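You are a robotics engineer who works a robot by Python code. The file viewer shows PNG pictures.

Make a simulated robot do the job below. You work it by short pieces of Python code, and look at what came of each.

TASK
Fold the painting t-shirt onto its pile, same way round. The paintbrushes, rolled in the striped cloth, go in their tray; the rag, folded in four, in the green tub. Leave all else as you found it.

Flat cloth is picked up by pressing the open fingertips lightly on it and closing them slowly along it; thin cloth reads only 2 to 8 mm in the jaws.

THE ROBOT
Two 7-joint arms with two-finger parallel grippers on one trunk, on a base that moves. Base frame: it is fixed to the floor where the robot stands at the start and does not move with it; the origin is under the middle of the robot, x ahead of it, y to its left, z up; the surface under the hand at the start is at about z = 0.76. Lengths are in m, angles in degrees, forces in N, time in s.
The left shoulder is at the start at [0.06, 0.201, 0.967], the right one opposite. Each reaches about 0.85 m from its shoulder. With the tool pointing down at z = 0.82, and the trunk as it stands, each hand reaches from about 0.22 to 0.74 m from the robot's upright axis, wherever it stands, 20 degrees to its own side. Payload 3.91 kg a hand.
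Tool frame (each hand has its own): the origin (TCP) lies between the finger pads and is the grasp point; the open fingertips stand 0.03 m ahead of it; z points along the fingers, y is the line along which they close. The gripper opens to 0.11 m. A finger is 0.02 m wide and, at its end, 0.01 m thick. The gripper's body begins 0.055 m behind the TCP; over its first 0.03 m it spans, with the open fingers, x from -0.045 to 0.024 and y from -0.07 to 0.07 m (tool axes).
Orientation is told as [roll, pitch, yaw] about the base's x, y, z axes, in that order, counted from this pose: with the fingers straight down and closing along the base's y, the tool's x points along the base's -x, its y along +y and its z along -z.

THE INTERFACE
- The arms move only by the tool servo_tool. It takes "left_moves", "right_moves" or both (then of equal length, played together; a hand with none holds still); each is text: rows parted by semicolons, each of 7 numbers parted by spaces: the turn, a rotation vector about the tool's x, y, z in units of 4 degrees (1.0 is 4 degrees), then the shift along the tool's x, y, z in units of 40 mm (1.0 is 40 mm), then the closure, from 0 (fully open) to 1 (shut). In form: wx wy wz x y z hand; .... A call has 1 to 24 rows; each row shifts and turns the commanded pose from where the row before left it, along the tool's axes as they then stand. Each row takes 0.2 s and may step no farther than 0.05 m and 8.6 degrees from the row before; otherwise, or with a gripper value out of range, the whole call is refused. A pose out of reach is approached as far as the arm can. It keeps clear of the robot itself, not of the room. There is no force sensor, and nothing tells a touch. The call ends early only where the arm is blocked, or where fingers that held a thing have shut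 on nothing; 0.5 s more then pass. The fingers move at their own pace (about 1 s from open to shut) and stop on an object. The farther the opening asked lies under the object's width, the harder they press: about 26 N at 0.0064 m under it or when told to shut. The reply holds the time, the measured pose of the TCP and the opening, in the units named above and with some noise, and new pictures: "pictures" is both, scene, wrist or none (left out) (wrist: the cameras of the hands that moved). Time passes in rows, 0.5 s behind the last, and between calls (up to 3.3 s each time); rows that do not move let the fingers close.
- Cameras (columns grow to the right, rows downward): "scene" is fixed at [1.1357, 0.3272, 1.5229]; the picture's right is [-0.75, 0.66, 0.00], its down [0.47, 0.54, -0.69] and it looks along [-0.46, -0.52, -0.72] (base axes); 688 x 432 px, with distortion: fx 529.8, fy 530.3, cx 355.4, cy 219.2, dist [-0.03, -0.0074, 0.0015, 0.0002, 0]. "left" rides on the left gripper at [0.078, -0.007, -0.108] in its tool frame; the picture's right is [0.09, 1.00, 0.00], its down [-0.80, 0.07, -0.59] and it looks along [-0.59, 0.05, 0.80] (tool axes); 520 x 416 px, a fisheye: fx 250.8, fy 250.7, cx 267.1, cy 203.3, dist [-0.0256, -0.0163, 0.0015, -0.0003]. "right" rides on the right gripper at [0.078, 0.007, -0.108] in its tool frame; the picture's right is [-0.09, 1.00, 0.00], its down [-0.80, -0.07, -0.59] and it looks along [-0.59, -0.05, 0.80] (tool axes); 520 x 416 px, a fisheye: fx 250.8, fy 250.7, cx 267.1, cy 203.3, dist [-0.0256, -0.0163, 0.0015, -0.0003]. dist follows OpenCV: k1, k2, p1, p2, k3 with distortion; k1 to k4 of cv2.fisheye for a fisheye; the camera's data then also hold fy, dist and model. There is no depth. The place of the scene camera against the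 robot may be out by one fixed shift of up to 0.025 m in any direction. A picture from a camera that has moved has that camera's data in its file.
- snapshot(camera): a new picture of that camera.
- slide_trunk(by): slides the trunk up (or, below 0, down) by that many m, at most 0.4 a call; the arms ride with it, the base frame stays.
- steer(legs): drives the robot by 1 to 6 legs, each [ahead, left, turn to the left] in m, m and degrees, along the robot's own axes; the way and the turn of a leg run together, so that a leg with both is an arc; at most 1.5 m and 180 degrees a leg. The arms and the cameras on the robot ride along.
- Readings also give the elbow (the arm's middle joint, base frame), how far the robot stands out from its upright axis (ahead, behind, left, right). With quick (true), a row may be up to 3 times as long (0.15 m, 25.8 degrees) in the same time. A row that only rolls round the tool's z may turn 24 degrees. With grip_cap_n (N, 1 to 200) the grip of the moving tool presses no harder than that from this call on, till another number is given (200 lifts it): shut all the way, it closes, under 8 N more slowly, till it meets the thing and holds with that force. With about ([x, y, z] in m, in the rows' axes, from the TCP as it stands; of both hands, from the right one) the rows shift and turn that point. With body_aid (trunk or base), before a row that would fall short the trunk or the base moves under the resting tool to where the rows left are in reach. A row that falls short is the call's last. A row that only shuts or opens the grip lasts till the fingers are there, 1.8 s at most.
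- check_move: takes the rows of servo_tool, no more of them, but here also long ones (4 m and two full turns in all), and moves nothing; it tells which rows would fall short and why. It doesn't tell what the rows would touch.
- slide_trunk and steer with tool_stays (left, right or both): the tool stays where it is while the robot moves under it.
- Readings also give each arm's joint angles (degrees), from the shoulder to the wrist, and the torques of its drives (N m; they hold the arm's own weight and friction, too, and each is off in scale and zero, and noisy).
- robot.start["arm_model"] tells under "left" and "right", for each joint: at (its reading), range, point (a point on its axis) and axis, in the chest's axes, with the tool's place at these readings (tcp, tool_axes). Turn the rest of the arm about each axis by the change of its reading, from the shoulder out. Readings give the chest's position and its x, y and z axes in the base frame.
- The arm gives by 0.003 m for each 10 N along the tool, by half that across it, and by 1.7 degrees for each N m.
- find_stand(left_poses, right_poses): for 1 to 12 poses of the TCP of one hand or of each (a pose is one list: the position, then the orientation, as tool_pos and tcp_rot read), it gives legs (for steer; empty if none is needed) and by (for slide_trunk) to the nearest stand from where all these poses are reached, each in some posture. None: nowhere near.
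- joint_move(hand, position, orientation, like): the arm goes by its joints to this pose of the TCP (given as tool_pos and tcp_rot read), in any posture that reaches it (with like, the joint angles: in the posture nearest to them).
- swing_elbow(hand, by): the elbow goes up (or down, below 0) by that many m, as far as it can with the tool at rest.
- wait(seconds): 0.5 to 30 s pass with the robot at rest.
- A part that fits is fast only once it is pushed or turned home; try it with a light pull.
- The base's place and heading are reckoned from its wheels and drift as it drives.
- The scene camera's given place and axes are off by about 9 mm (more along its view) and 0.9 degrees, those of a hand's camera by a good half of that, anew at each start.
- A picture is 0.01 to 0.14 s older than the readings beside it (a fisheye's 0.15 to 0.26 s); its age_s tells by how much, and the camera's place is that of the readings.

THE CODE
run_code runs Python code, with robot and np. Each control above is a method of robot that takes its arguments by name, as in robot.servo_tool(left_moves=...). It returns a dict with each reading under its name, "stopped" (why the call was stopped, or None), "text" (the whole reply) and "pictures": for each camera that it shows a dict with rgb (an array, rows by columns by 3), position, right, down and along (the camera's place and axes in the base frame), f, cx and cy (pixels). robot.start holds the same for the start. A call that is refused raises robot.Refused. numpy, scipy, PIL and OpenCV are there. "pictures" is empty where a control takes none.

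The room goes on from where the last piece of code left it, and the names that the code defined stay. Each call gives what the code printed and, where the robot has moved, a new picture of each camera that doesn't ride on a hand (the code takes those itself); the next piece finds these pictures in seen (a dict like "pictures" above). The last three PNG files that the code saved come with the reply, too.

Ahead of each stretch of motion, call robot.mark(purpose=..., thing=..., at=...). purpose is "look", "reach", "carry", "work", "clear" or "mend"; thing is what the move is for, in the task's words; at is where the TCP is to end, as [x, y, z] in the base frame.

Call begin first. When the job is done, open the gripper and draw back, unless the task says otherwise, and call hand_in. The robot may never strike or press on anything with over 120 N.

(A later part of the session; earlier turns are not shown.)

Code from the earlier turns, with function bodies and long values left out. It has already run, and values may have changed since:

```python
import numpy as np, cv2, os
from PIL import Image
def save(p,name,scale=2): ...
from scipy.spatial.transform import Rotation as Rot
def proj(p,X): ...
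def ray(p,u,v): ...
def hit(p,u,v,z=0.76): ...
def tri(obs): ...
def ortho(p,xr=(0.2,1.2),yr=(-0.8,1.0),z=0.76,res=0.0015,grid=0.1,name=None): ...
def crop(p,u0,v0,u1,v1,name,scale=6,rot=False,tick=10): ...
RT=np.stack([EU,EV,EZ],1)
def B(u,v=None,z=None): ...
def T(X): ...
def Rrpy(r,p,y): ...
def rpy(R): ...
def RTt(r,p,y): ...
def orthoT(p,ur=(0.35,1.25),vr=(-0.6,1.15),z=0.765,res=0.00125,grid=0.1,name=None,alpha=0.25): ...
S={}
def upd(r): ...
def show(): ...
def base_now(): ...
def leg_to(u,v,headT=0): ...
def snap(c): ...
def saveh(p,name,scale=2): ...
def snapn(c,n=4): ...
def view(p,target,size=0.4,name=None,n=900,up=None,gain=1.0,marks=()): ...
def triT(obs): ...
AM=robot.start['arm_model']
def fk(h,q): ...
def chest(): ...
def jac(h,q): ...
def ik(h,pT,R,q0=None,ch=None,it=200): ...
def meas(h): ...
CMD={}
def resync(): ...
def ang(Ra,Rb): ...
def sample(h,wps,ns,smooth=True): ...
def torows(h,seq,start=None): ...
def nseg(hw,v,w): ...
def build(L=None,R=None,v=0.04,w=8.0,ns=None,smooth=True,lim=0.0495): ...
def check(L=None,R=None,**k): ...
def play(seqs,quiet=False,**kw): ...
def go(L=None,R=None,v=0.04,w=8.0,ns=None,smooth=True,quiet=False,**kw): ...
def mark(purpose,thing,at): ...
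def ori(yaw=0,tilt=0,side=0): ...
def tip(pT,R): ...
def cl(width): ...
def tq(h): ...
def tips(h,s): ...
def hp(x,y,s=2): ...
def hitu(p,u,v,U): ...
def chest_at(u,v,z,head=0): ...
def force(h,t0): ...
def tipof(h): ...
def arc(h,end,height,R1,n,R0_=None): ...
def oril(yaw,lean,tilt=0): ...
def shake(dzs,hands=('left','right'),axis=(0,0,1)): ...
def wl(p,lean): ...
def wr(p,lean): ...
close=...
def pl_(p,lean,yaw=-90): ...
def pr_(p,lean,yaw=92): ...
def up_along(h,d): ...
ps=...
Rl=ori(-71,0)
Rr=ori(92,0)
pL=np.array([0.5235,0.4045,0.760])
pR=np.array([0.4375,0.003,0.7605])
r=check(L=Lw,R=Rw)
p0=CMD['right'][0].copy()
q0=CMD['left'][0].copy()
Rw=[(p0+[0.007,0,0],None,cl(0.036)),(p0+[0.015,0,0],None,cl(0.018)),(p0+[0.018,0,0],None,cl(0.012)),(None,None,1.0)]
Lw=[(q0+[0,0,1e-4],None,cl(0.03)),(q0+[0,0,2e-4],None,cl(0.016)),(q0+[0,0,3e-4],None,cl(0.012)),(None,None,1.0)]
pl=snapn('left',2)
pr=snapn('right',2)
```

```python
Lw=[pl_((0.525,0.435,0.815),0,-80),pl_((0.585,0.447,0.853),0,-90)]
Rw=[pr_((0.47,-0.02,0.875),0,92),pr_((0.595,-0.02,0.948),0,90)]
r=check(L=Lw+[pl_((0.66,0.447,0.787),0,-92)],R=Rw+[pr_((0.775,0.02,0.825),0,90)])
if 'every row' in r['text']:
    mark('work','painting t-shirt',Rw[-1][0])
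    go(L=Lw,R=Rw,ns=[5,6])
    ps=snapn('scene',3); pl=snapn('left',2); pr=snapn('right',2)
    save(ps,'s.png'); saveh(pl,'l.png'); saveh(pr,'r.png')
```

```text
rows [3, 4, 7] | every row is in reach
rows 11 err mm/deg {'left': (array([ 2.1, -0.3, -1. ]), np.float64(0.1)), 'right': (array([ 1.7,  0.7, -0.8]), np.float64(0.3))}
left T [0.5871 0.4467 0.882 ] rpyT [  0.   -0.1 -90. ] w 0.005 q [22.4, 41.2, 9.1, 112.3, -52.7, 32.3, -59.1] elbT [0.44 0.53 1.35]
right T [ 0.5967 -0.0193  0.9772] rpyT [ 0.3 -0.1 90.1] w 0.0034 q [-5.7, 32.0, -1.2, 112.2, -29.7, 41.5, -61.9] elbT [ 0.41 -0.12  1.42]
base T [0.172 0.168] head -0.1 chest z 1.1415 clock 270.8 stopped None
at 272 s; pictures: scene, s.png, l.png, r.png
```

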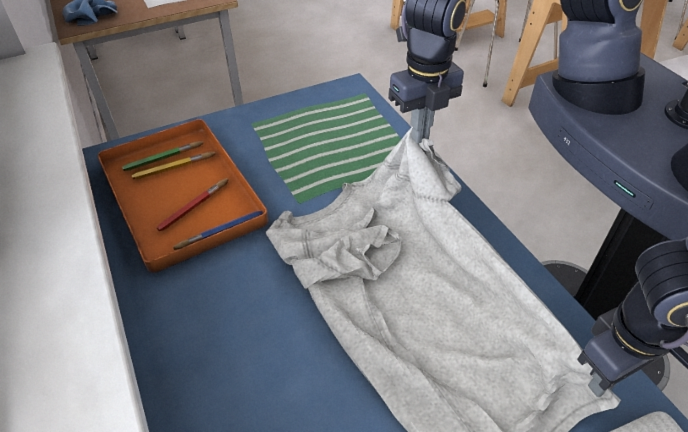

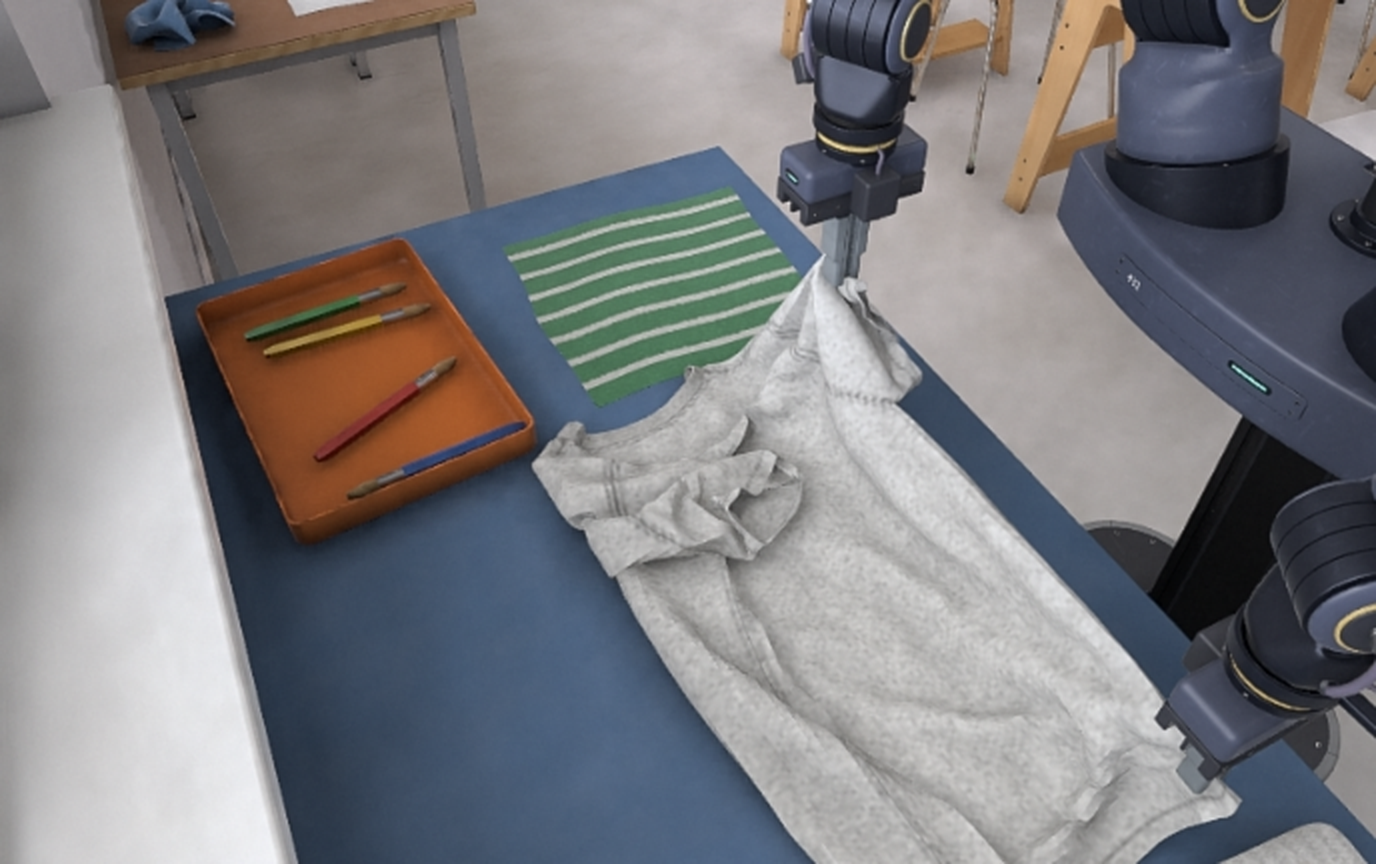

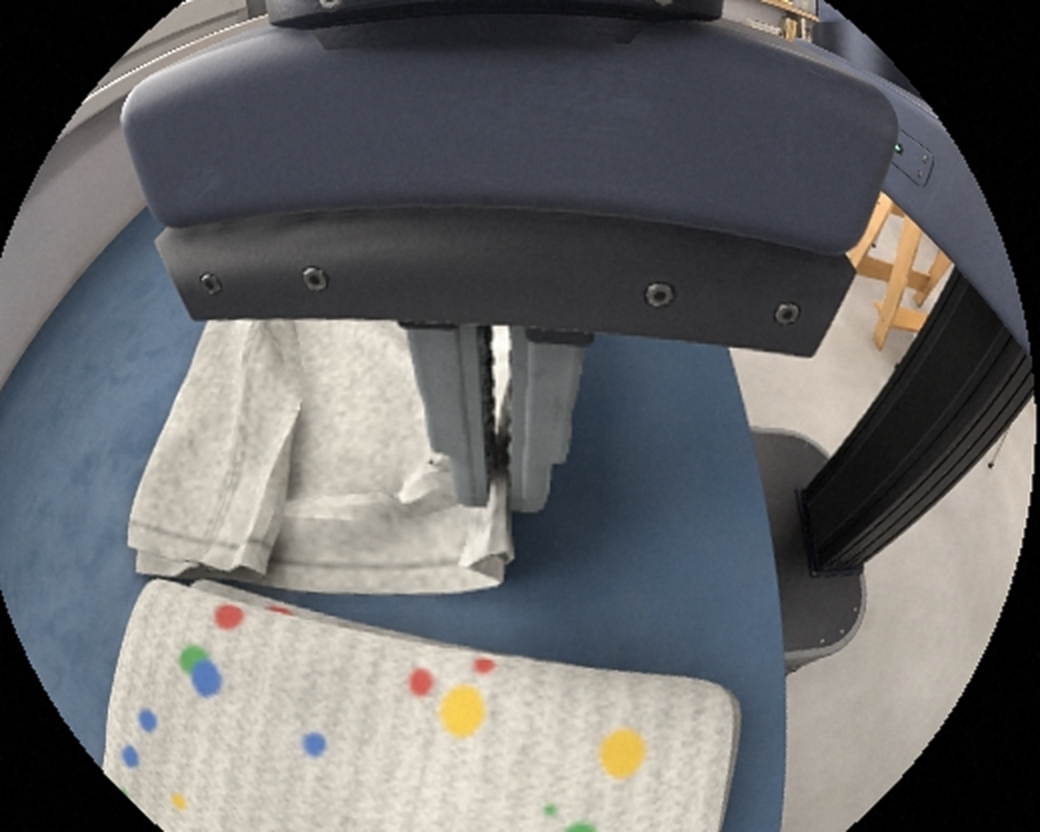

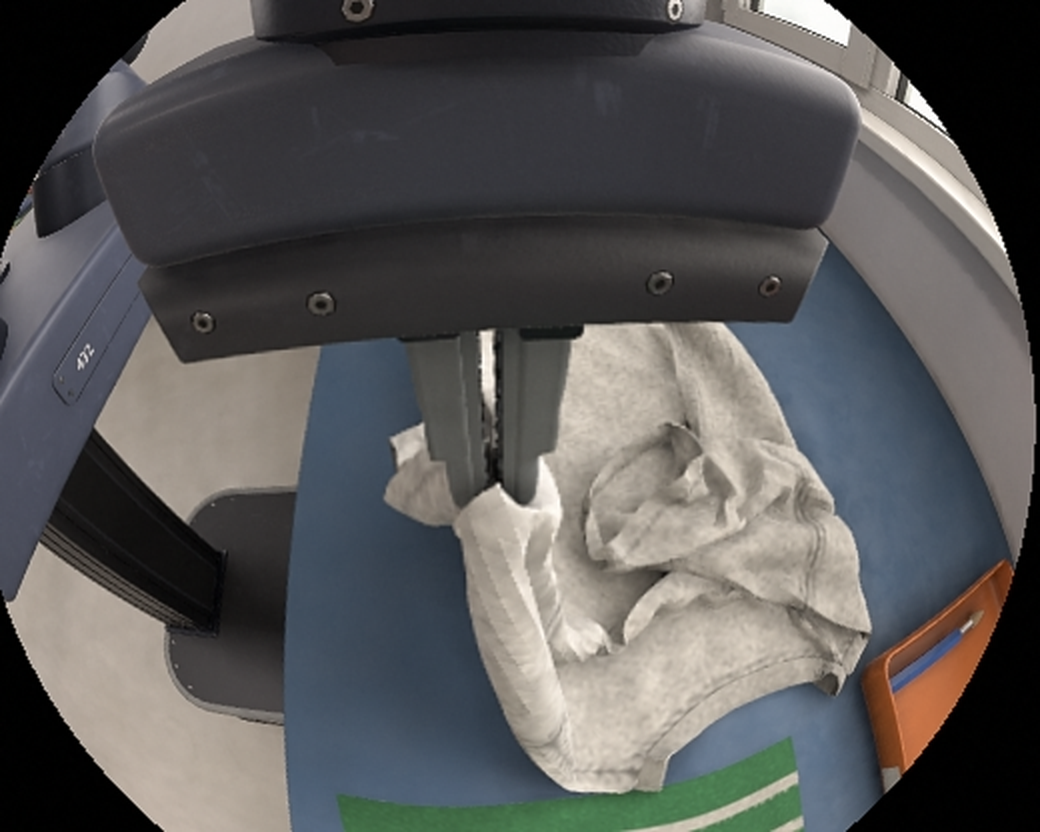

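```python
Lw=[pl_((0.635,0.448,0.832),0,-91),pl_((0.668,0.448,0.787),0,-92)]
Rw=[pr_((0.70,-0.005,0.905),0,90),pr_((0.778,0.018,0.828),0,90)]
mark('work','painting t-shirt',Rw[-1][0])
go(L=Lw,R=Rw,ns=[5,6])
ps=snapn('scene',3); pl=snapn('left',2); pr=snapn('right',2)
orthoT(ps,(0.38,1.0),(-0.25,0.6),z=0.775,res=0.0008,grid=0.05,name='o.png',alpha=0.2)
saveh(pl,'l.png'); saveh(pr,'r.png')
```

```text
rows 11 err mm/deg {'left': (array([ 1.6, -0.4, -1.4]), np.float64(0.4)), 'right': (array([ 1.6,  0.2, -0.4]), np.float64(0.2))}
left T [0.6696 0.4476 0.8156] rpyT [  0.   -0.2 -91.7] w 0.005 q [22.3, 58.0, 10.1, 91.1, -51.1, 36.4, -65.7] elbT [0.5  0.53 1.27]
right T [0.7796 0.0182 0.8576] rpyT [ 0.2 -0.1 90. ] w 0.0034 q [-1.9, 68.9, 1.3, 64.2, -27.6, 51.2, -69.4] elbT [ 0.55 -0.07  1.26]
base T [0.172 0.168] head -0.1 chest z 1.1416 clock 274.7 stopped None
at 275 s; pictures: scene, o.png, l.png, r.png
```

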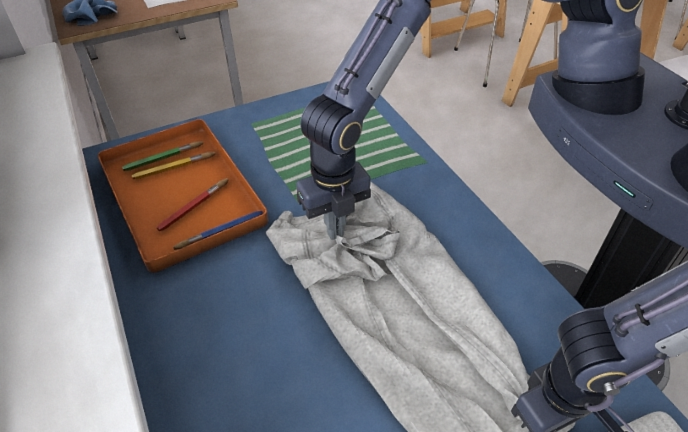

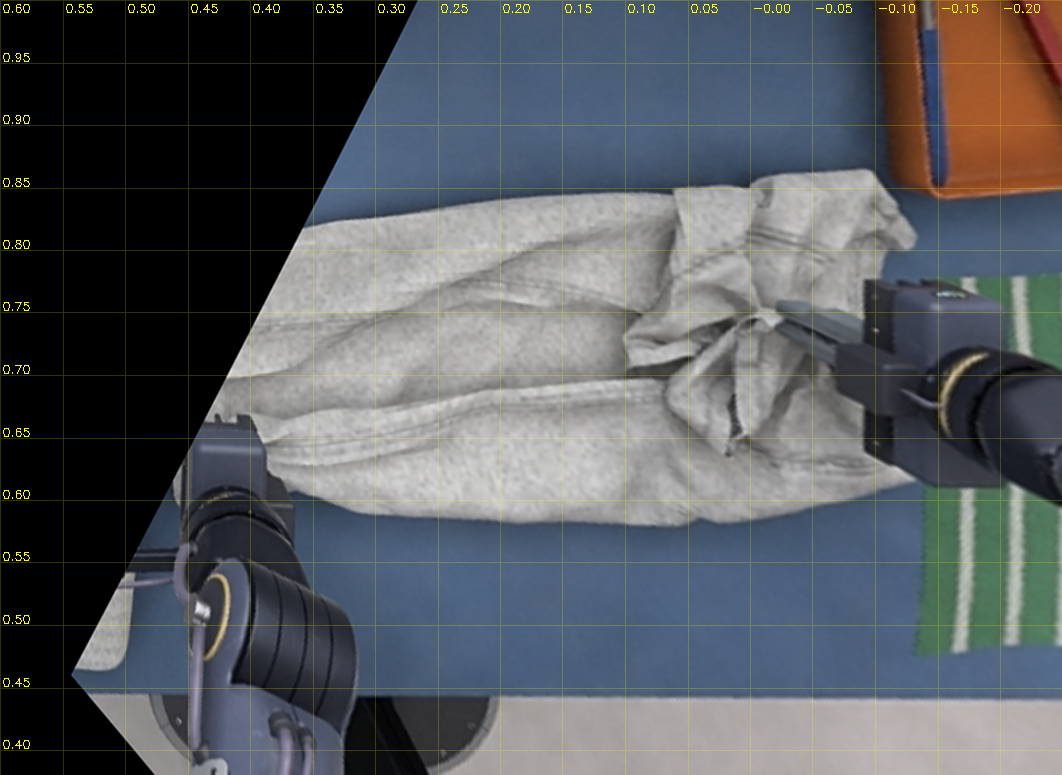

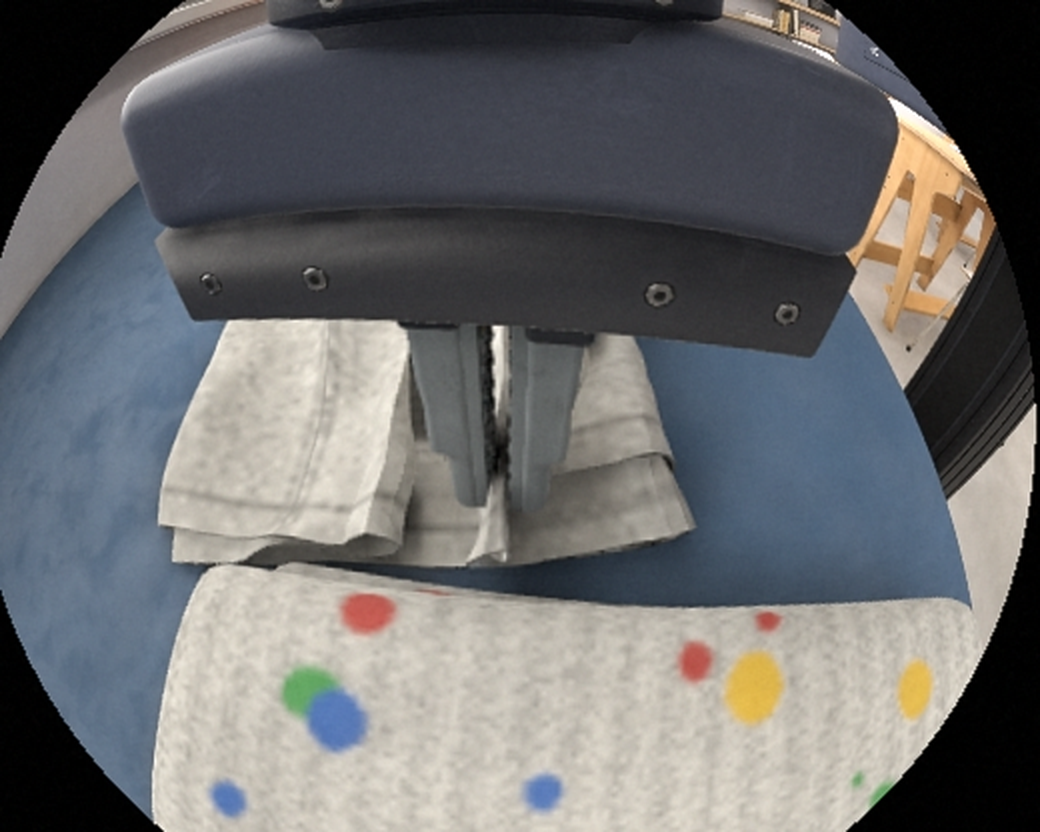

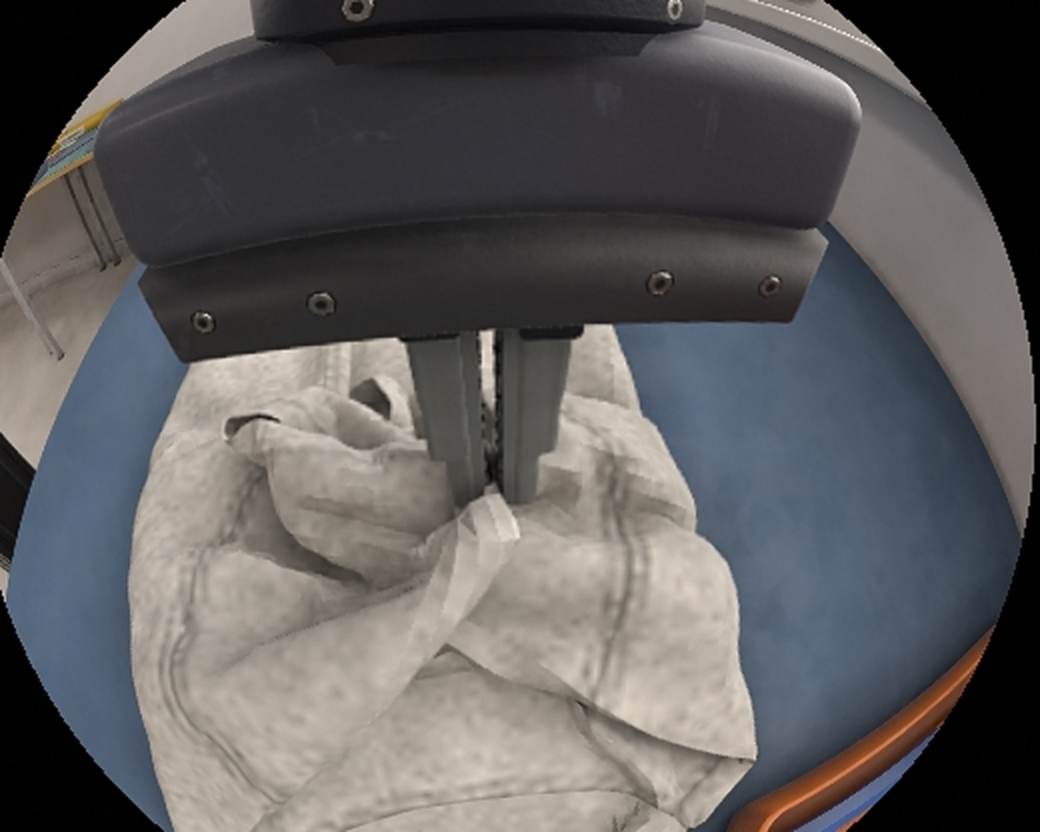

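```python
orthoT(pl,(0.50,0.92),(0.20,0.60),z=0.770,res=0.0005,grid=0.05,name='a.png',alpha=0.2)
orthoT(pr,(0.50,0.92),(-0.22,0.23),z=0.78,res=0.0005,grid=0.05,name='b.png',alpha=0.2)
q1=view(pl,(0.66,0.45,0.775),0.26,'c.png',gain=1.6,up=(0,-1,0))
```

```text
at 275 s; pictures: a.png, b.png, c.png
```

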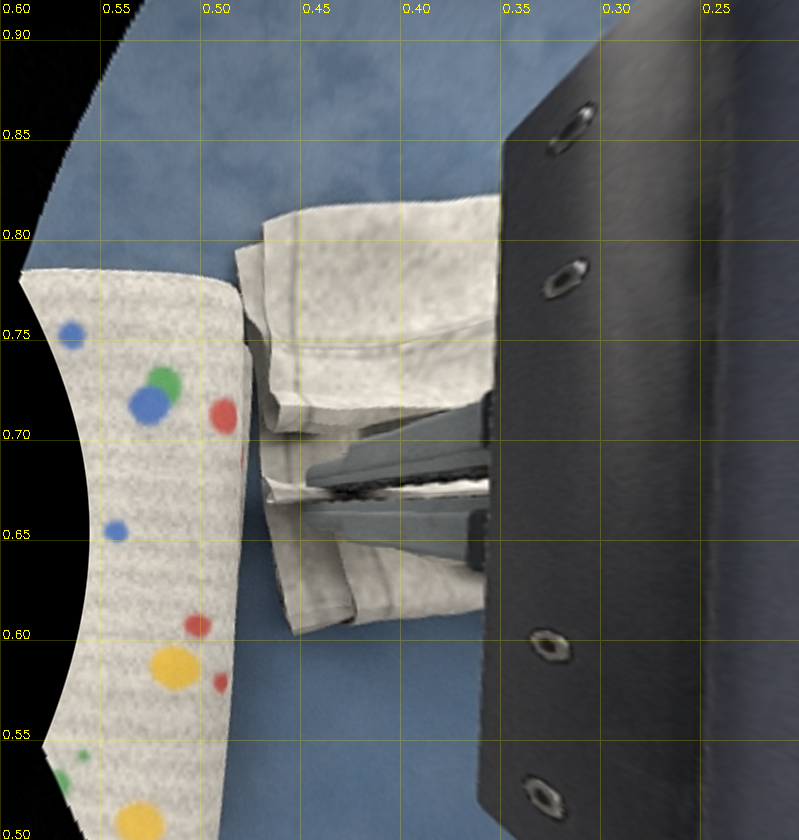

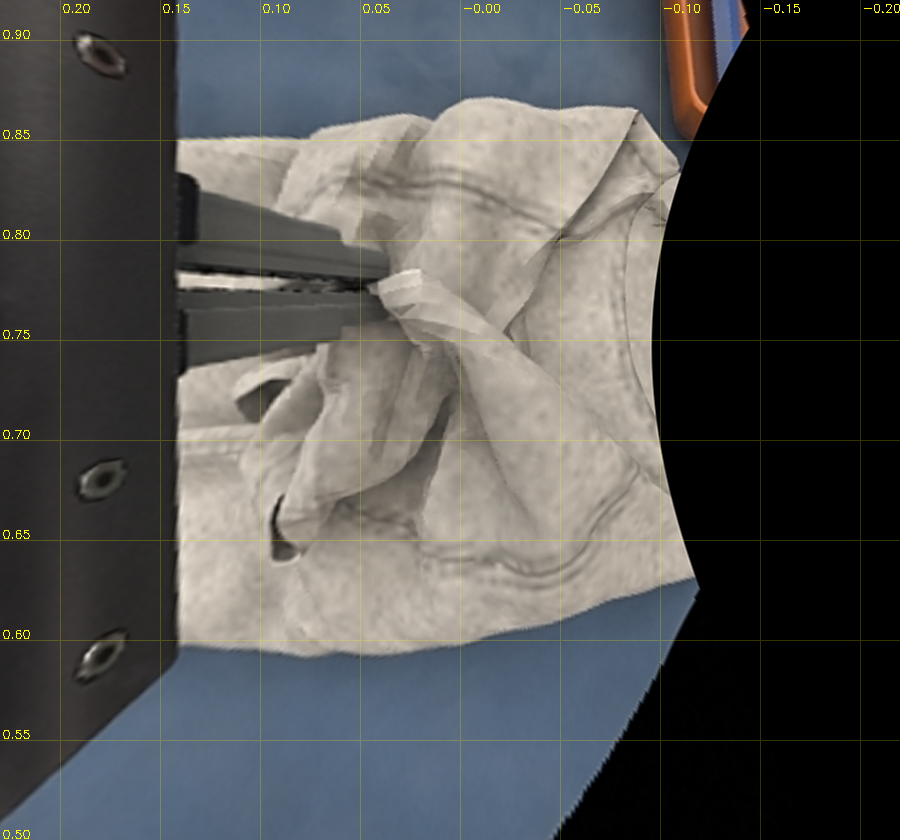

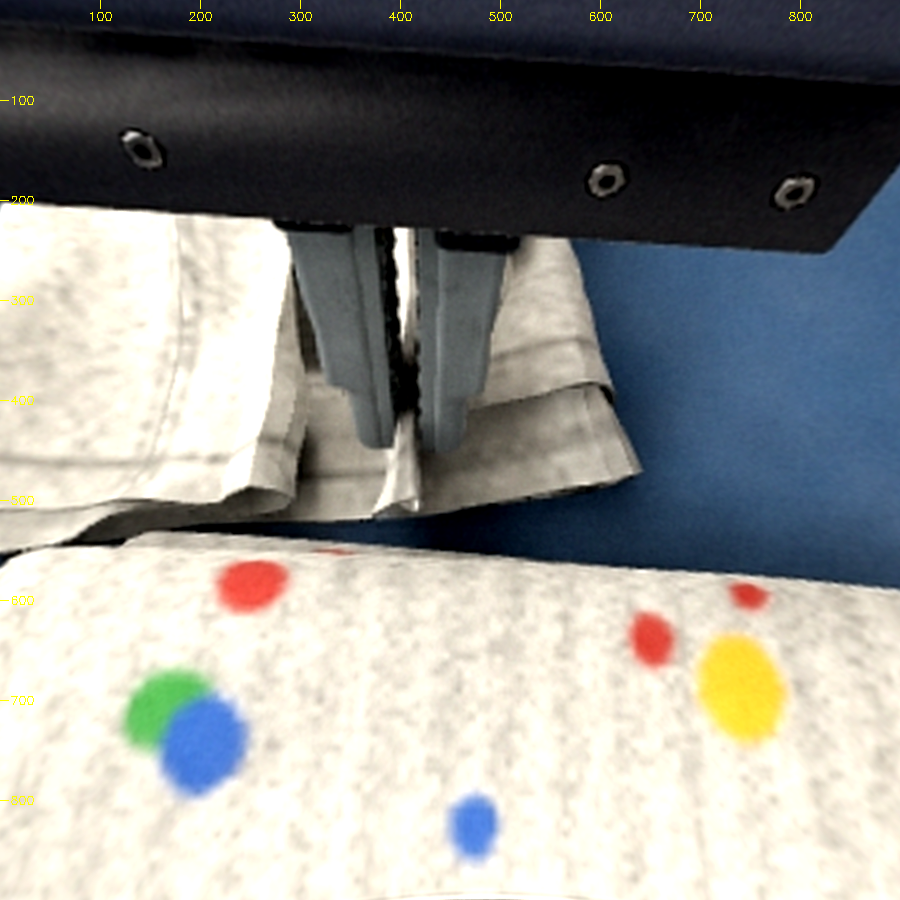

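```python
def poses_B(lst): return [[*map(float,B(p)),*map(float,rpy(R))] for p,R in lst]
print(S['left_tcp_rot'] if 'left_tcp_rot' in S else [k for k in S])
```

```text
[0.0, -0.2, -105.9]
at 275 s; pictures: none, as the robot has not moved
```

```python
def tp(p,R): return (tip(p,R),R)
Lp=[tp((0.80,0.44,0.76),ori(-90)),tp((0.67,0.70,0.95),ori(-80)),tp((0.715,0.77,0.82),ori(-90)),tp((0.78,0.24,0.76),ori(0)),tp((0.74,0.48,1.07),ori(0)),tp((0.74,0.77,0.85),ori(0))]
Rp=[tp((0.625,0.41,0.76),ori(90)),tp((0.495,0.64,0.95),ori(100)),tp((0.54,0.74,0.82),ori(90)),tp((0.56,0.20,0.76),ori(0)),tp((0.51,0.48,1.07),ori(0)),tp((0.51,0.77,0.85),ori(0))]
for (bu,bv) in [(0.17,0.5),(0.21,0.5),(0.21,0.45),(0.24,0.5)]:
    ch=chest_at(bu,bv,1.1416,0); print('base',bu,bv)
    for h,ps_ in (('left',Lp),('right',Rp)):
        q=None; out=[]
        for p,R in ps_:
            q,e=ik(h,p,R,q0=q,ch=ch); out.append((e,q.round().astype(int).tolist()))
        print(h); [print('   ',o) for o in out]
print(AM['left']['range'],AM['right']['range'])
```

```text
base 0.17 0.5
left
    (0.0002, [-16, 104, 19, 14, -41, 71, -60])
    (0.0001, [10, 42, 17, 94, -40, 54, -50])
    (0.0001, [20, 60, 15, 80, -47, 47, -68])
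    (0.1574, [-36, 116, 7, 4, -23, 84, 34])
    (0.0, [-25, 57, 6, 53, -23, 81, 34])
    (0.0001, [10, 58, 1, 74, -29, 48, 10])
right
    (0.0, [-14, 69, -8, 96, -32, 23, -48])
    (0.0001, [-49, 55, 4, 96, -21, 47, -32])
    (0.0, [-50, 84, 2, 66, -19, 48, -24])
    (0.0001, [7, 57, -21, 110, -11, 9, -7])
    (0.0, [-64, 27, -32, 110, -3, 58, 36])
    (0.0002, [-66, 84, -18, 64, 11, 51, 53])
base 0.21 0.5
left
    (0.0, [-14, 94, 17, 40, -43, 60, -49])
    (0.0001, [10, 37, 16, 103, -40, 50, -48])
    (0.0001, [20, 55, 12, 90, -48, 41, -65])
    (0.1048, [-37, 116, 4, 4, -20, 81, 39])
    (0.0, [-28, 51, 3, 66, -20, 75, 37])
    (0.0001, [8, 53, -3, 85, -27, 42, 10])
right
    (0.0001, [-18, 68, -12, 104, -33, 16, -44])
    (0.0, [-54, 53, 3, 102, -20, 44, -28])
    (0.0002, [-54, 82, 0, 72, -17, 44, -21])
    (0.0001, [7, 56, -22, 117, -13, 2, -6])
    (0.0001, [-72, 24, -35, 116, -3, 56, 40])
    (0.0002, [-72, 82, -19, 70, 15, 48, 54])
base 0.21 0.45
left
    (0.0001, [-9, 88, 15, 49, -44, 56, -50])
    (0.0002, [16, 34, 16, 103, -39, 50, -56])
    (0.0001, [26, 54, 13, 88, -47, 42, -73])
    (0.0693, [-33, 116, 2, 4, -18, 78, 38])
    (0.0, [-24, 46, 0, 72, -19, 73, 32])
    (0.0, [13, 52, -4, 82, -24, 42, 2])
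right
    (0.0002, [-24, 71, -10, 100, -32, 19, -39])
    (0.0001, [-56, 59, 5, 92, -19, 49, -26])
    (0.0001, [-56, 88, 3, 58, -17, 52, -20])
    (0.0001, [-2, 60, -23, 119, -11, 0, 2])
    (0.0002, [-74, 30, -32, 110, 2, 58, 42])
    (0.0001, [-72, 89, -20, 55, 15, 56, 58])
base 0.24 0.5
left
    (0.0002, [-14, 89, 15, 52, -44, 54, -43])
    (0.0, [9, 33, 15, 110, -40, 47, -46])
    (0.0001, [20, 52, 10, 97, -50, 37, -62])
    (0.067, [-39, 116, 2, 4, -18, 79, 42])
    (0.0, [-30, 46, 1, 74, -19, 72, 39])
    (0.0001, [7, 50, -6, 92, -26, 37, 11])
right
    (0.0, [-22, 68, -14, 110, -34, 10, -40])
    (0.0, [-58, 52, 3, 105, -18, 42, -25])
    (0.0001, [-58, 81, 0, 77, -16, 41, -18])
    (0.0, [8, 56, -24, 122, -16, -3, -4])
    (0.0001, [-80, 21, -38, 121, -2, 56, 43])
    (0.0, [-76, 81, -20, 74, 18, 46, 54])
[[-129.0, 129.0], [-84.0, 118.0], [-147.0, 147.0], [2.0, 152.0], [-164.0, 164.0], [-115.0, 115.0], [-172.0, 172.0]] [[-129.0, 129.0], [-84.0, 118.0], [-147.0, 147.0], [2.0, 152.0], [-164.0, 164.0], [-115.0, 115.0], [-172.0, 172.0]]
at 275 s; pictures: none, as the robot has not moved
```

```python
for (bu,bv) in [(0.235,0.41),(0.245,0.39)]:
    ch=chest_at(bu,bv,1.1416,0); print('base',bu,bv)
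    for h,ps_ in (('left',Lp),('right',Rp)):
        q=None; out=[]
        for p,R in ps_:
            q,e=ik(h,p,R,q0=q,ch=ch); out.append((e,q.round().astype(int).tolist()))
        print(h); [print('   ',o) for o in out]
```

```text
base 0.235 0.41
left
    (0.0001, [-5, 82, 13, 63, -46, 49, -47])
    (0.0, [22, 30, 15, 107, -38, 48, -62])
    (0.0002, [31, 51, 12, 90, -46, 40, -78])
    (0.0001, [-32, 101, -3, 29, -16, 62, 42])
    (0.0001, [-25, 39, -5, 81, -17, 68, 29])
    (0.0, [15, 50, -8, 86, -20, 40, -6])
right
    (0.0, [-30, 73, -9, 101, -30, 18, -34])
    (0.0002, [-60, 62, 6, 86, -18, 52, -22])
    (0.0002, [-61, 93, 4, 49, -16, 57, -18])
    (0.0001, [-10, 63, -24, 124, -10, -6, 8])
    (0.0, [-79, 34, -31, 108, 5, 58, 47])
    (0.0001, [-75, 94, -20, 44, 16, 63, 63])
base 0.245 0.39
left
    (0.0, [-4, 79, 12, 68, -47, 46, -47])
    (0.0, [25, 28, 15, 108, -38, 47, -65])
    (0.0002, [34, 50, 12, 91, -46, 39, -81])
    (0.0, [-32, 96, -5, 40, -14, 56, 42])
    (0.0, [-25, 36, -7, 85, -16, 67, 26])
    (0.0001, [17, 49, -10, 86, -18, 39, -10])
right
    (0.0001, [-34, 74, -9, 100, -29, 18, -31])
    (0.0002, [-62, 65, 7, 82, -18, 54, -21])
    (0.0001, [-62, 96, 4, 43, -16, 60, -17])
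    (0.0, [-14, 64, -24, 126, -9, -7, 12])
    (0.0002, [-80, 36, -30, 106, 6, 59, 50])
    (0.0001, [-75, 98, -20, 36, 16, 67, 65])
at 275 s; pictures: none, as the robot has not moved
```

```python
L0=[pl_((0.674,0.448,0.779),0,-92)]; R0_=[pr_((0.780,0.018,0.808),0,90)]
L1=[pl_((0.678,0.448,0.83),0,-92)+(cl(0.03),),pl_((0.80,0.44,0.86),0,-90)+(cl(0.045),)]
R1=[pr_((0.782,0.018,0.875),0,90)+(cl(0.03),),pr_((0.562,0.168,0.88),0,90)+(cl(0.045),)]
r=check(L=L0+L1,R=R0_+R1)
if 'every row' in r['text']:
    mark('work','painting t-shirt',R0_[0][0])
    go(L=L0+[(None,None,cl(0.03))],R=R0_+[(None,None,cl(0.03))],ns=[2,1],quiet=True)
    mark('clear','painting t-shirt',R1[0][0])
    go(L=L1,R=R1,ns=[3,7],quiet=True)
    mark('reach','painting t-shirt',(0.625,0.41,0.91))
    upd(robot.steer(legs=[leg_to(0.235,0.41,0)],tool_stays='left')); resync(); show()
    ps=snapn('scene',3); pl=snapn('left',2); pr=snapn('right',2)
    orthoT(ps,(0.38,1.0),(-0.25,0.6),z=0.775,res=0.0008,grid=0.05,name='o.png',alpha=0.2)
    orthoT(pl,(0.50,0.92),(0.20,0.60),z=0.770,res=0.0005,grid=0.05,name='a.png',alpha=0.2)
    orthoT(pr,(0.50,0.92),(0.20,0.60),z=0.770,res=0.0005,grid=0.05,name='b.png',alpha=0.2)
```

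```text
rows [1, 2, 10] | every row is in reach
left T [0.802  0.4388 0.8896] rpyT [  0.2   0.  -90. ] w 0.045 q [-7.4, 68.4, 15.4, 70.4, -42.6, 55.4, -47.3] elbT [0.61 0.61 1.27]
right T [0.6261 0.41   0.9099] rpyT [ 0.   0.2 90. ] w 0.0453 q [-31.6, 53.7, -2.7, 107.2, -29.3, 32.8, -33.5] elbT [0.53 0.27 1.38]
base T [0.235 0.406] head -0.1 chest z 1.1416 clock 285.1 stopped None
at 285 s; pictures: scene, o.png, a.png, b.png
```

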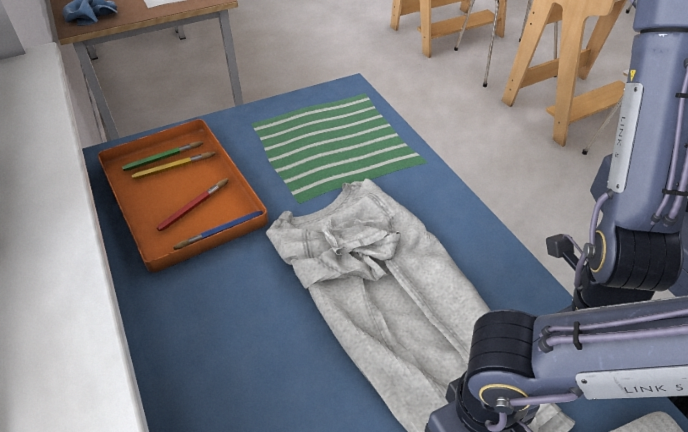

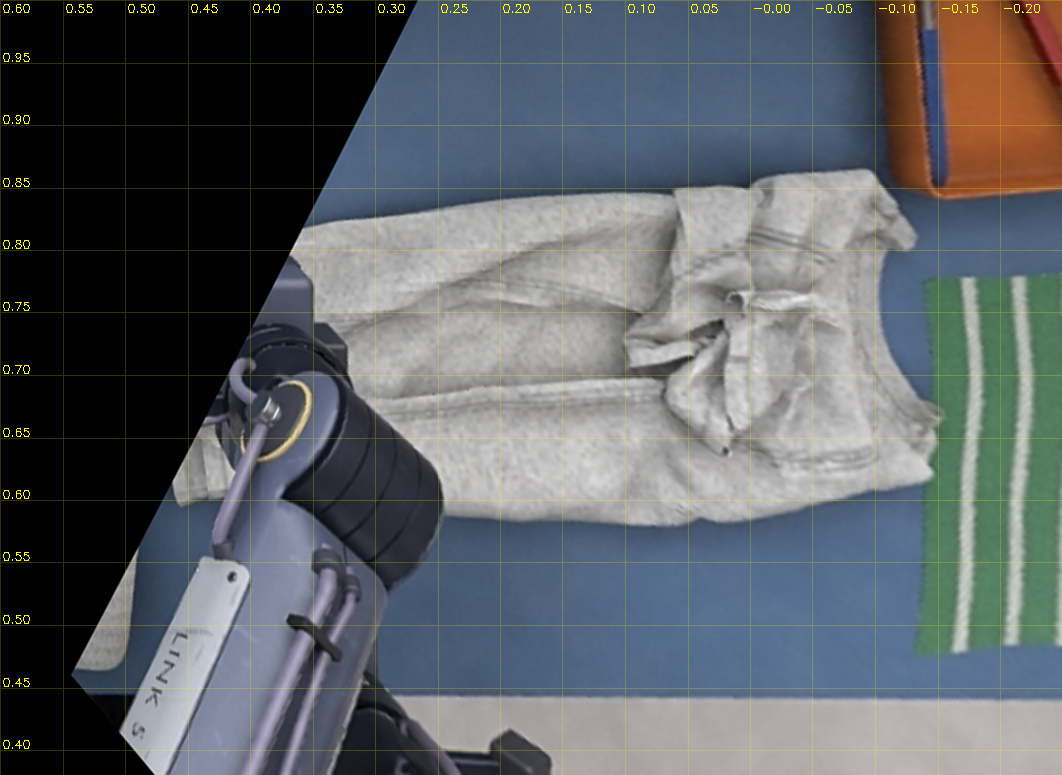

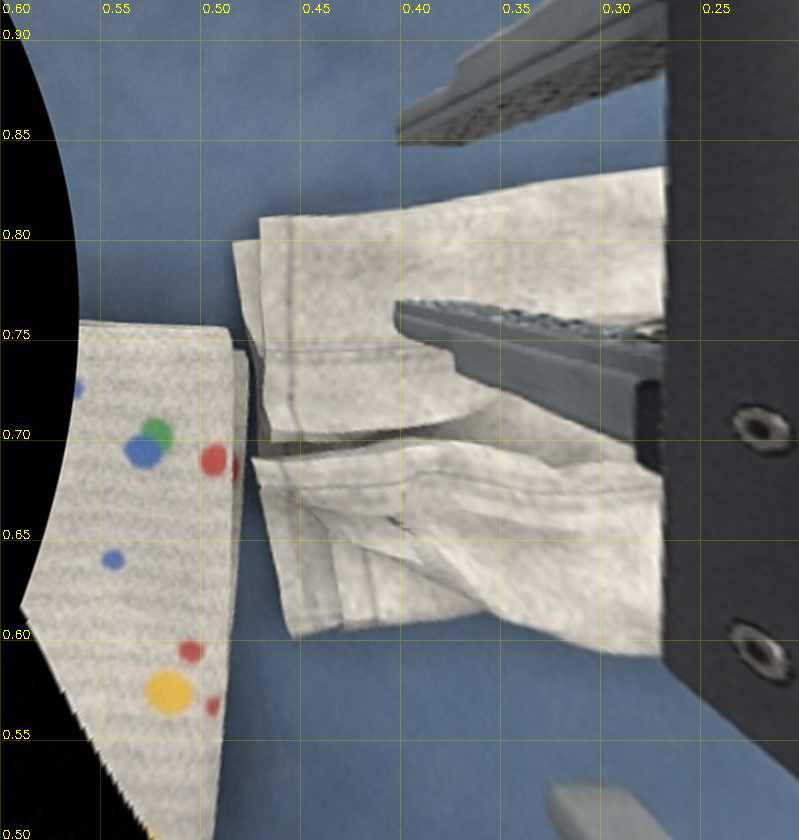

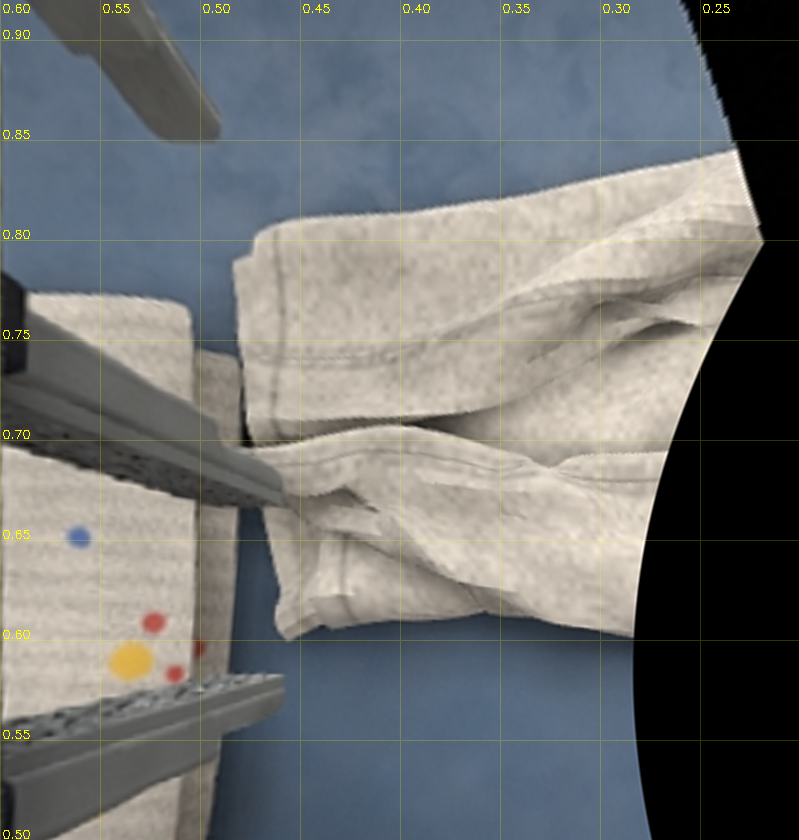

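```python
def pair(c,ang,tilt=0,d=0.179,off=8.0,lean=3.5):
    """two-hand frame: centre of the fingertips c, turned by ang about z; tilt: fingers towards +v"""
    a=np.radians(ang+off); e=np.array([np.cos(a),np.sin(a),0])*d/2
    Z=RT@Rot.from_euler('z',ang,degrees=True).as_matrix()@RT.T
    Rl=Z@oril(-90,-lean,-tilt); Rr=Z@oril(90,lean,tilt)
    return tp(np.array(c)+e,Rl),tp(np.array(c)-e,Rr)
c0=np.array([0.7105,0.4275,0.761])
W=[pair(c0,0),pair((0.685,0.425,0.83),4,8),pair((0.585,0.45,0.92),14,18),pair((0.555,0.58,0.96),15,20),pair((0.57,0.67,0.96),11,20),pair((0.625,0.715,0.88),0,12),pair((0.633,0.73,0.818),-5.5,0)]
r=check(L=[w[0] for w in W],R=[w[1] for w in W])
```

```text
rows [7, 2, 4, 4, 3, 3, 2] | every row is in reach
at 285 s; pictures: scene
```

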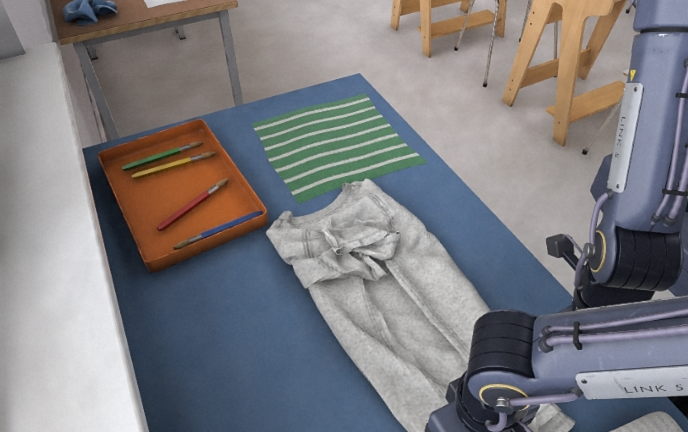

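```python
a,b=pair(c0+[0,0,0.03],0); c,d=W[0]
mark('reach','painting t-shirt',c[0])
go(L=[a+(cl(0.042),),c+(cl(0.042),)],R=[b+(cl(0.042),),d+(cl(0.042),)],ns=[3,3])
pl=snap('left'); pr=snap('right')
im=np.concatenate([pl['rgb'][::-1,::-1],pr['rgb'][::-1,::-1]],1); Image.fromarray(im).resize((1664,666),Image.LANCZOS).save('lr.png')
```

```text
rows 6 err mm/deg {'left': (array([0.3, 0.1, 1.9]), np.float64(0.2)), 'right': (array([0. , 0.4, 2.2]), np.float64(0.5))}
left T [0.8012 0.4401 0.7928] rpyT [ -3.3   0.  -90.1] w 0.0419 q [-5.0, 81.6, 13.5, 61.3, -42.8, 52.7, -50.7] elbT [0.63 0.6  1.2 ]
right T [0.62   0.4154 0.7931] rpyT [-4.  0. 90.] w 0.0422 q [-37.1, 73.2, -12.8, 104.5, -34.0, 12.2, -24.2] elbT [0.55 0.35 1.3 ]
base T [0.235 0.406] head -0.1 chest z 1.1418 clock 286.7 stopped None
at 287 s; pictures: scene, lr.png
```

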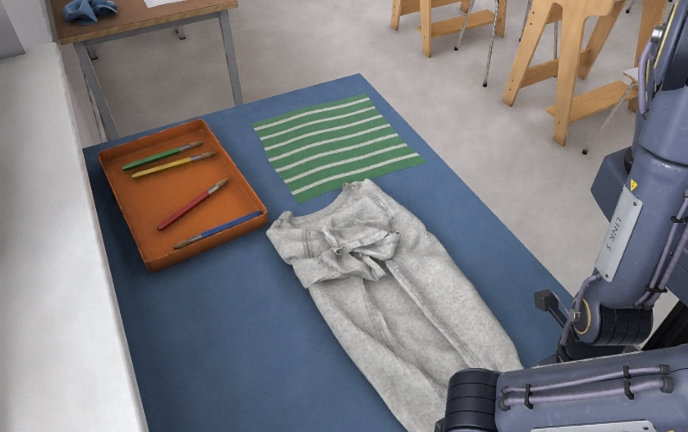

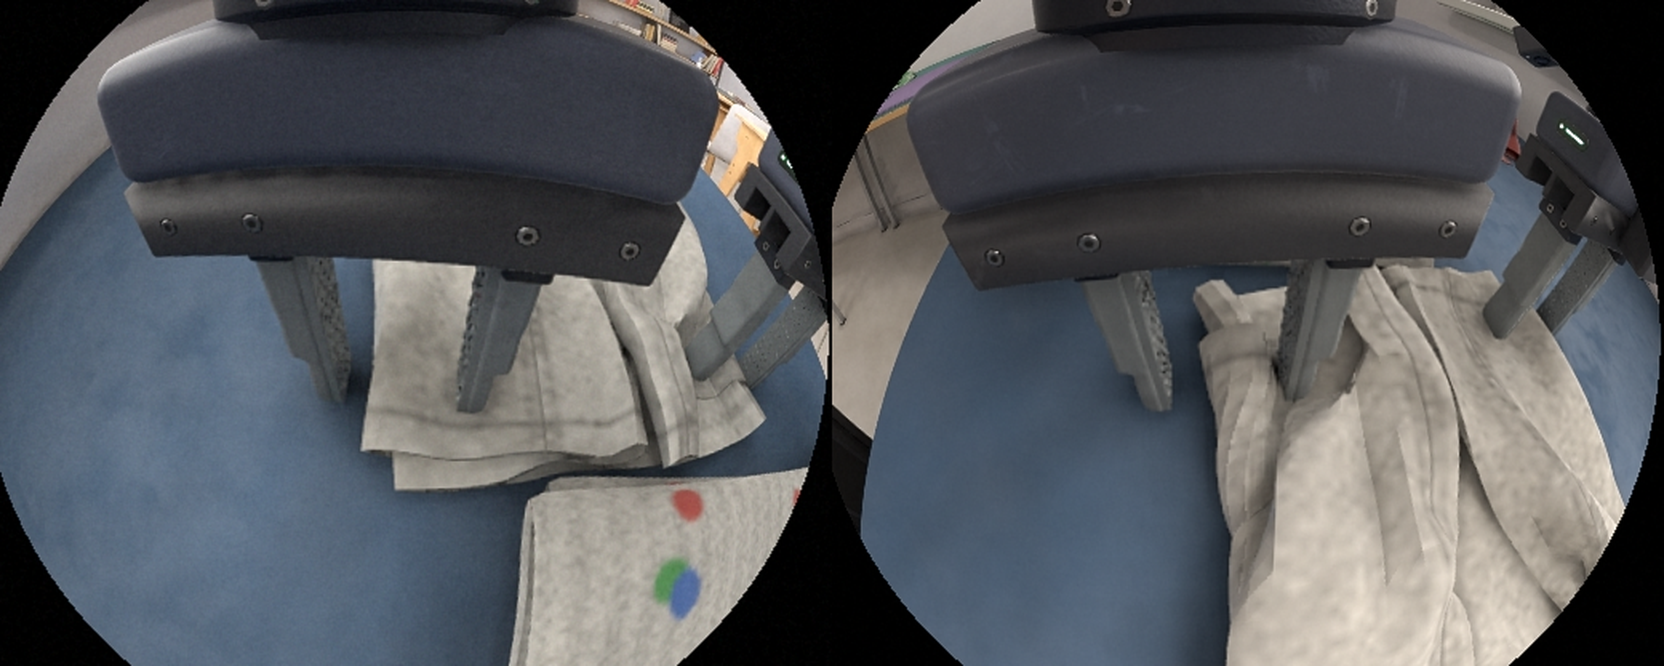

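```python
close(['left','right'],ws=(0.028,0.016))
if min(S['left_width'],S['right_width'])>0.002:
    mark('carry','painting t-shirt',W[-1][0][0])
    go(L=[W[1][0]],R=[W[1][1]],ns=[4])
pl=snap('left'); pr=snap('right')
saveh(pl,'l.png'); saveh(pr,'r.png')
```

```text
widths 0.0038 0.008
rows 4 err mm/deg {'left': (array([-0.2, -0.2,  0.5]), np.float64(0.3)), 'right': (array([-0.2,  0.2,  0.2]), np.float64(0.3))}
left T [0.7745 0.4394 0.8602] rpyT [ -3.3   7.9 -86.6] w 0.0034 q [-12.1, 72.3, 10.2, 70.2, -42.2, 58.8, -40.4] elbT [0.61 0.58 1.26]
right T [0.5957 0.4023 0.8599] rpyT [-3.8 -8.  94.3] w 0.0058 q [-31.5, 58.3, -7.7, 117.1, -37.1, 9.1, -30.4] elbT [0.54 0.28 1.36]
base T [0.235 0.406] head -0.1 chest z 1.1415 clock 295.0 stopped None
at 295 s; pictures: scene, l.png, r.png
```

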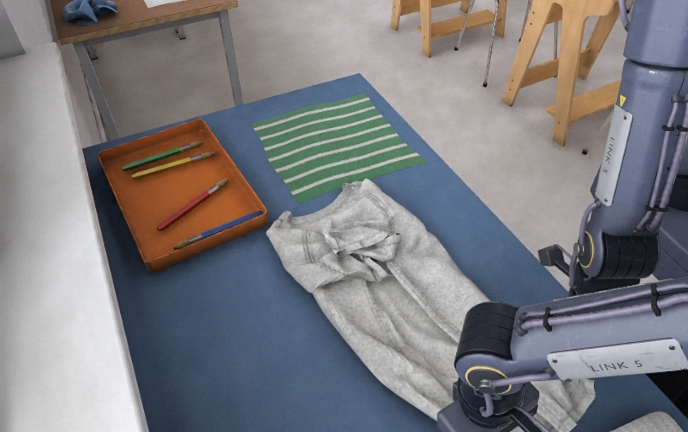

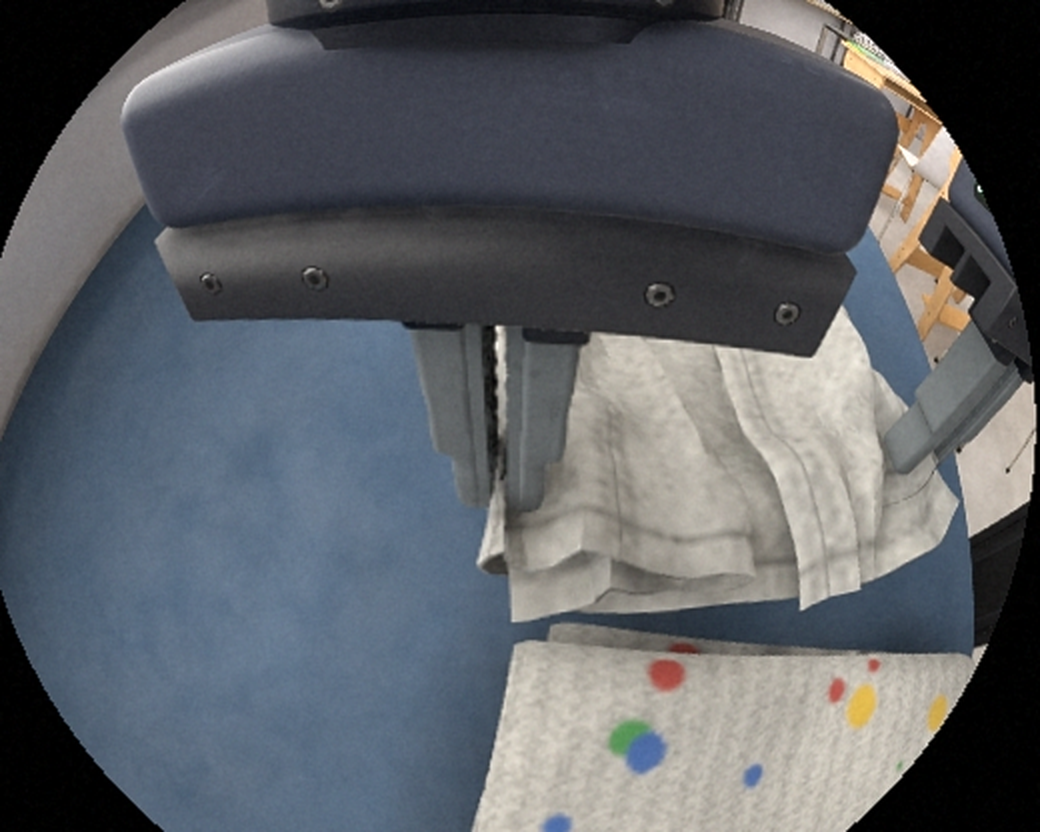

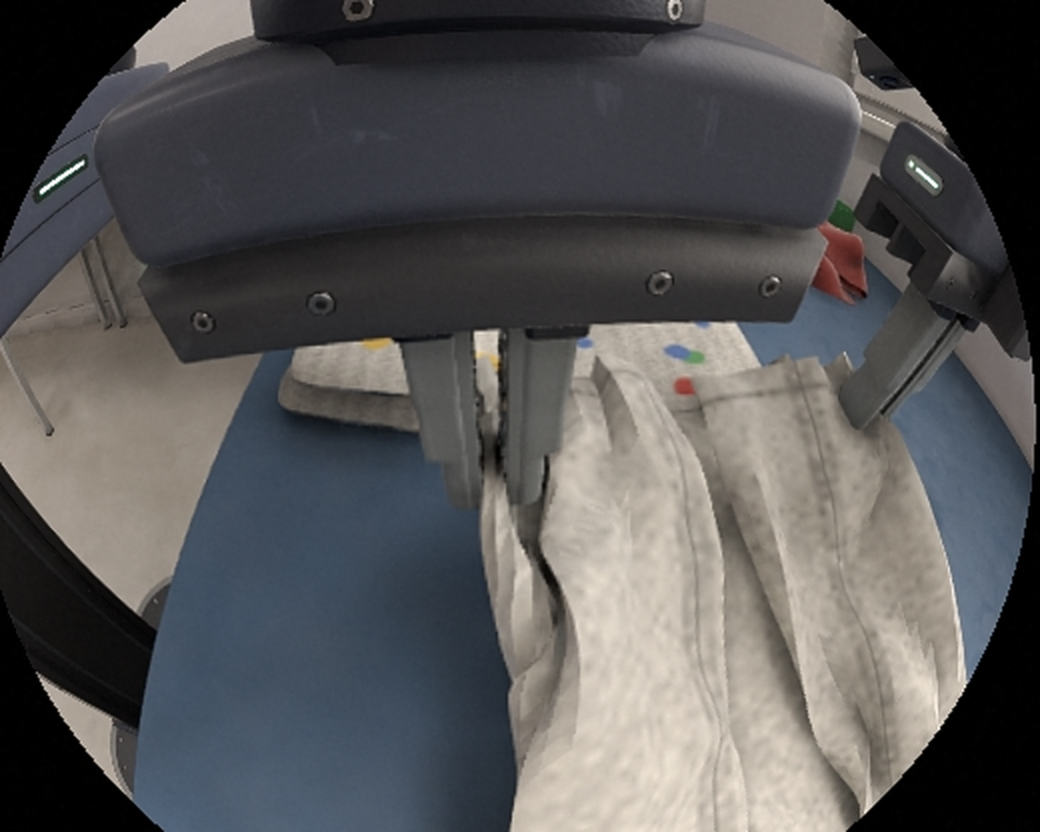

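```python
D=0.188
W2=[pair((0.59,0.45,0.915),14,18,D),pair((0.555,0.58,0.96),15,20,D),pair((0.57,0.665,0.96),11,20,D)]
go(L=[w[0] for w in W2],R=[w[1] for w in W2],ns=[6,6,5])
ps=snapn('scene',2); pl=snap('left'); pr=snap('right')
orthoT(ps,(0.38,1.0),(-0.25,0.6),z=0.775,res=0.0008,grid=0.05,name='o.png',alpha=0.2)
saveh(pl,'l.png'); saveh(pr,'r.png')
```

```text
rows 17 err mm/deg {'left': (array([ 0.1, -0.3,  0.5]), np.float64(0.3)), 'right': (array([-0.5,  0.4, -0.5]), np.float64(0.3))}
left T [0.6627 0.6856 0.9886] rpyT [ -3.8  20.  -80. ] w 0.003 q [0.4, 34.0, 1.4, 106.0, -47.2, 60.1, -45.5] elbT [0.49 0.7  1.4 ]
right T [0.4809 0.6244 0.9876] rpyT [ -3.7 -20.2 102.4] w 0.0058 q [-50.9, 53.4, 13.6, 105.4, -26.0, 24.0, -18.5] elbT [0.47 0.33 1.4 ]
base T [0.235 0.406] head -0.1 chest z 1.1417 clock 299.6 stopped None
at 300 s; pictures: scene, o.png, l.png, r.png
```

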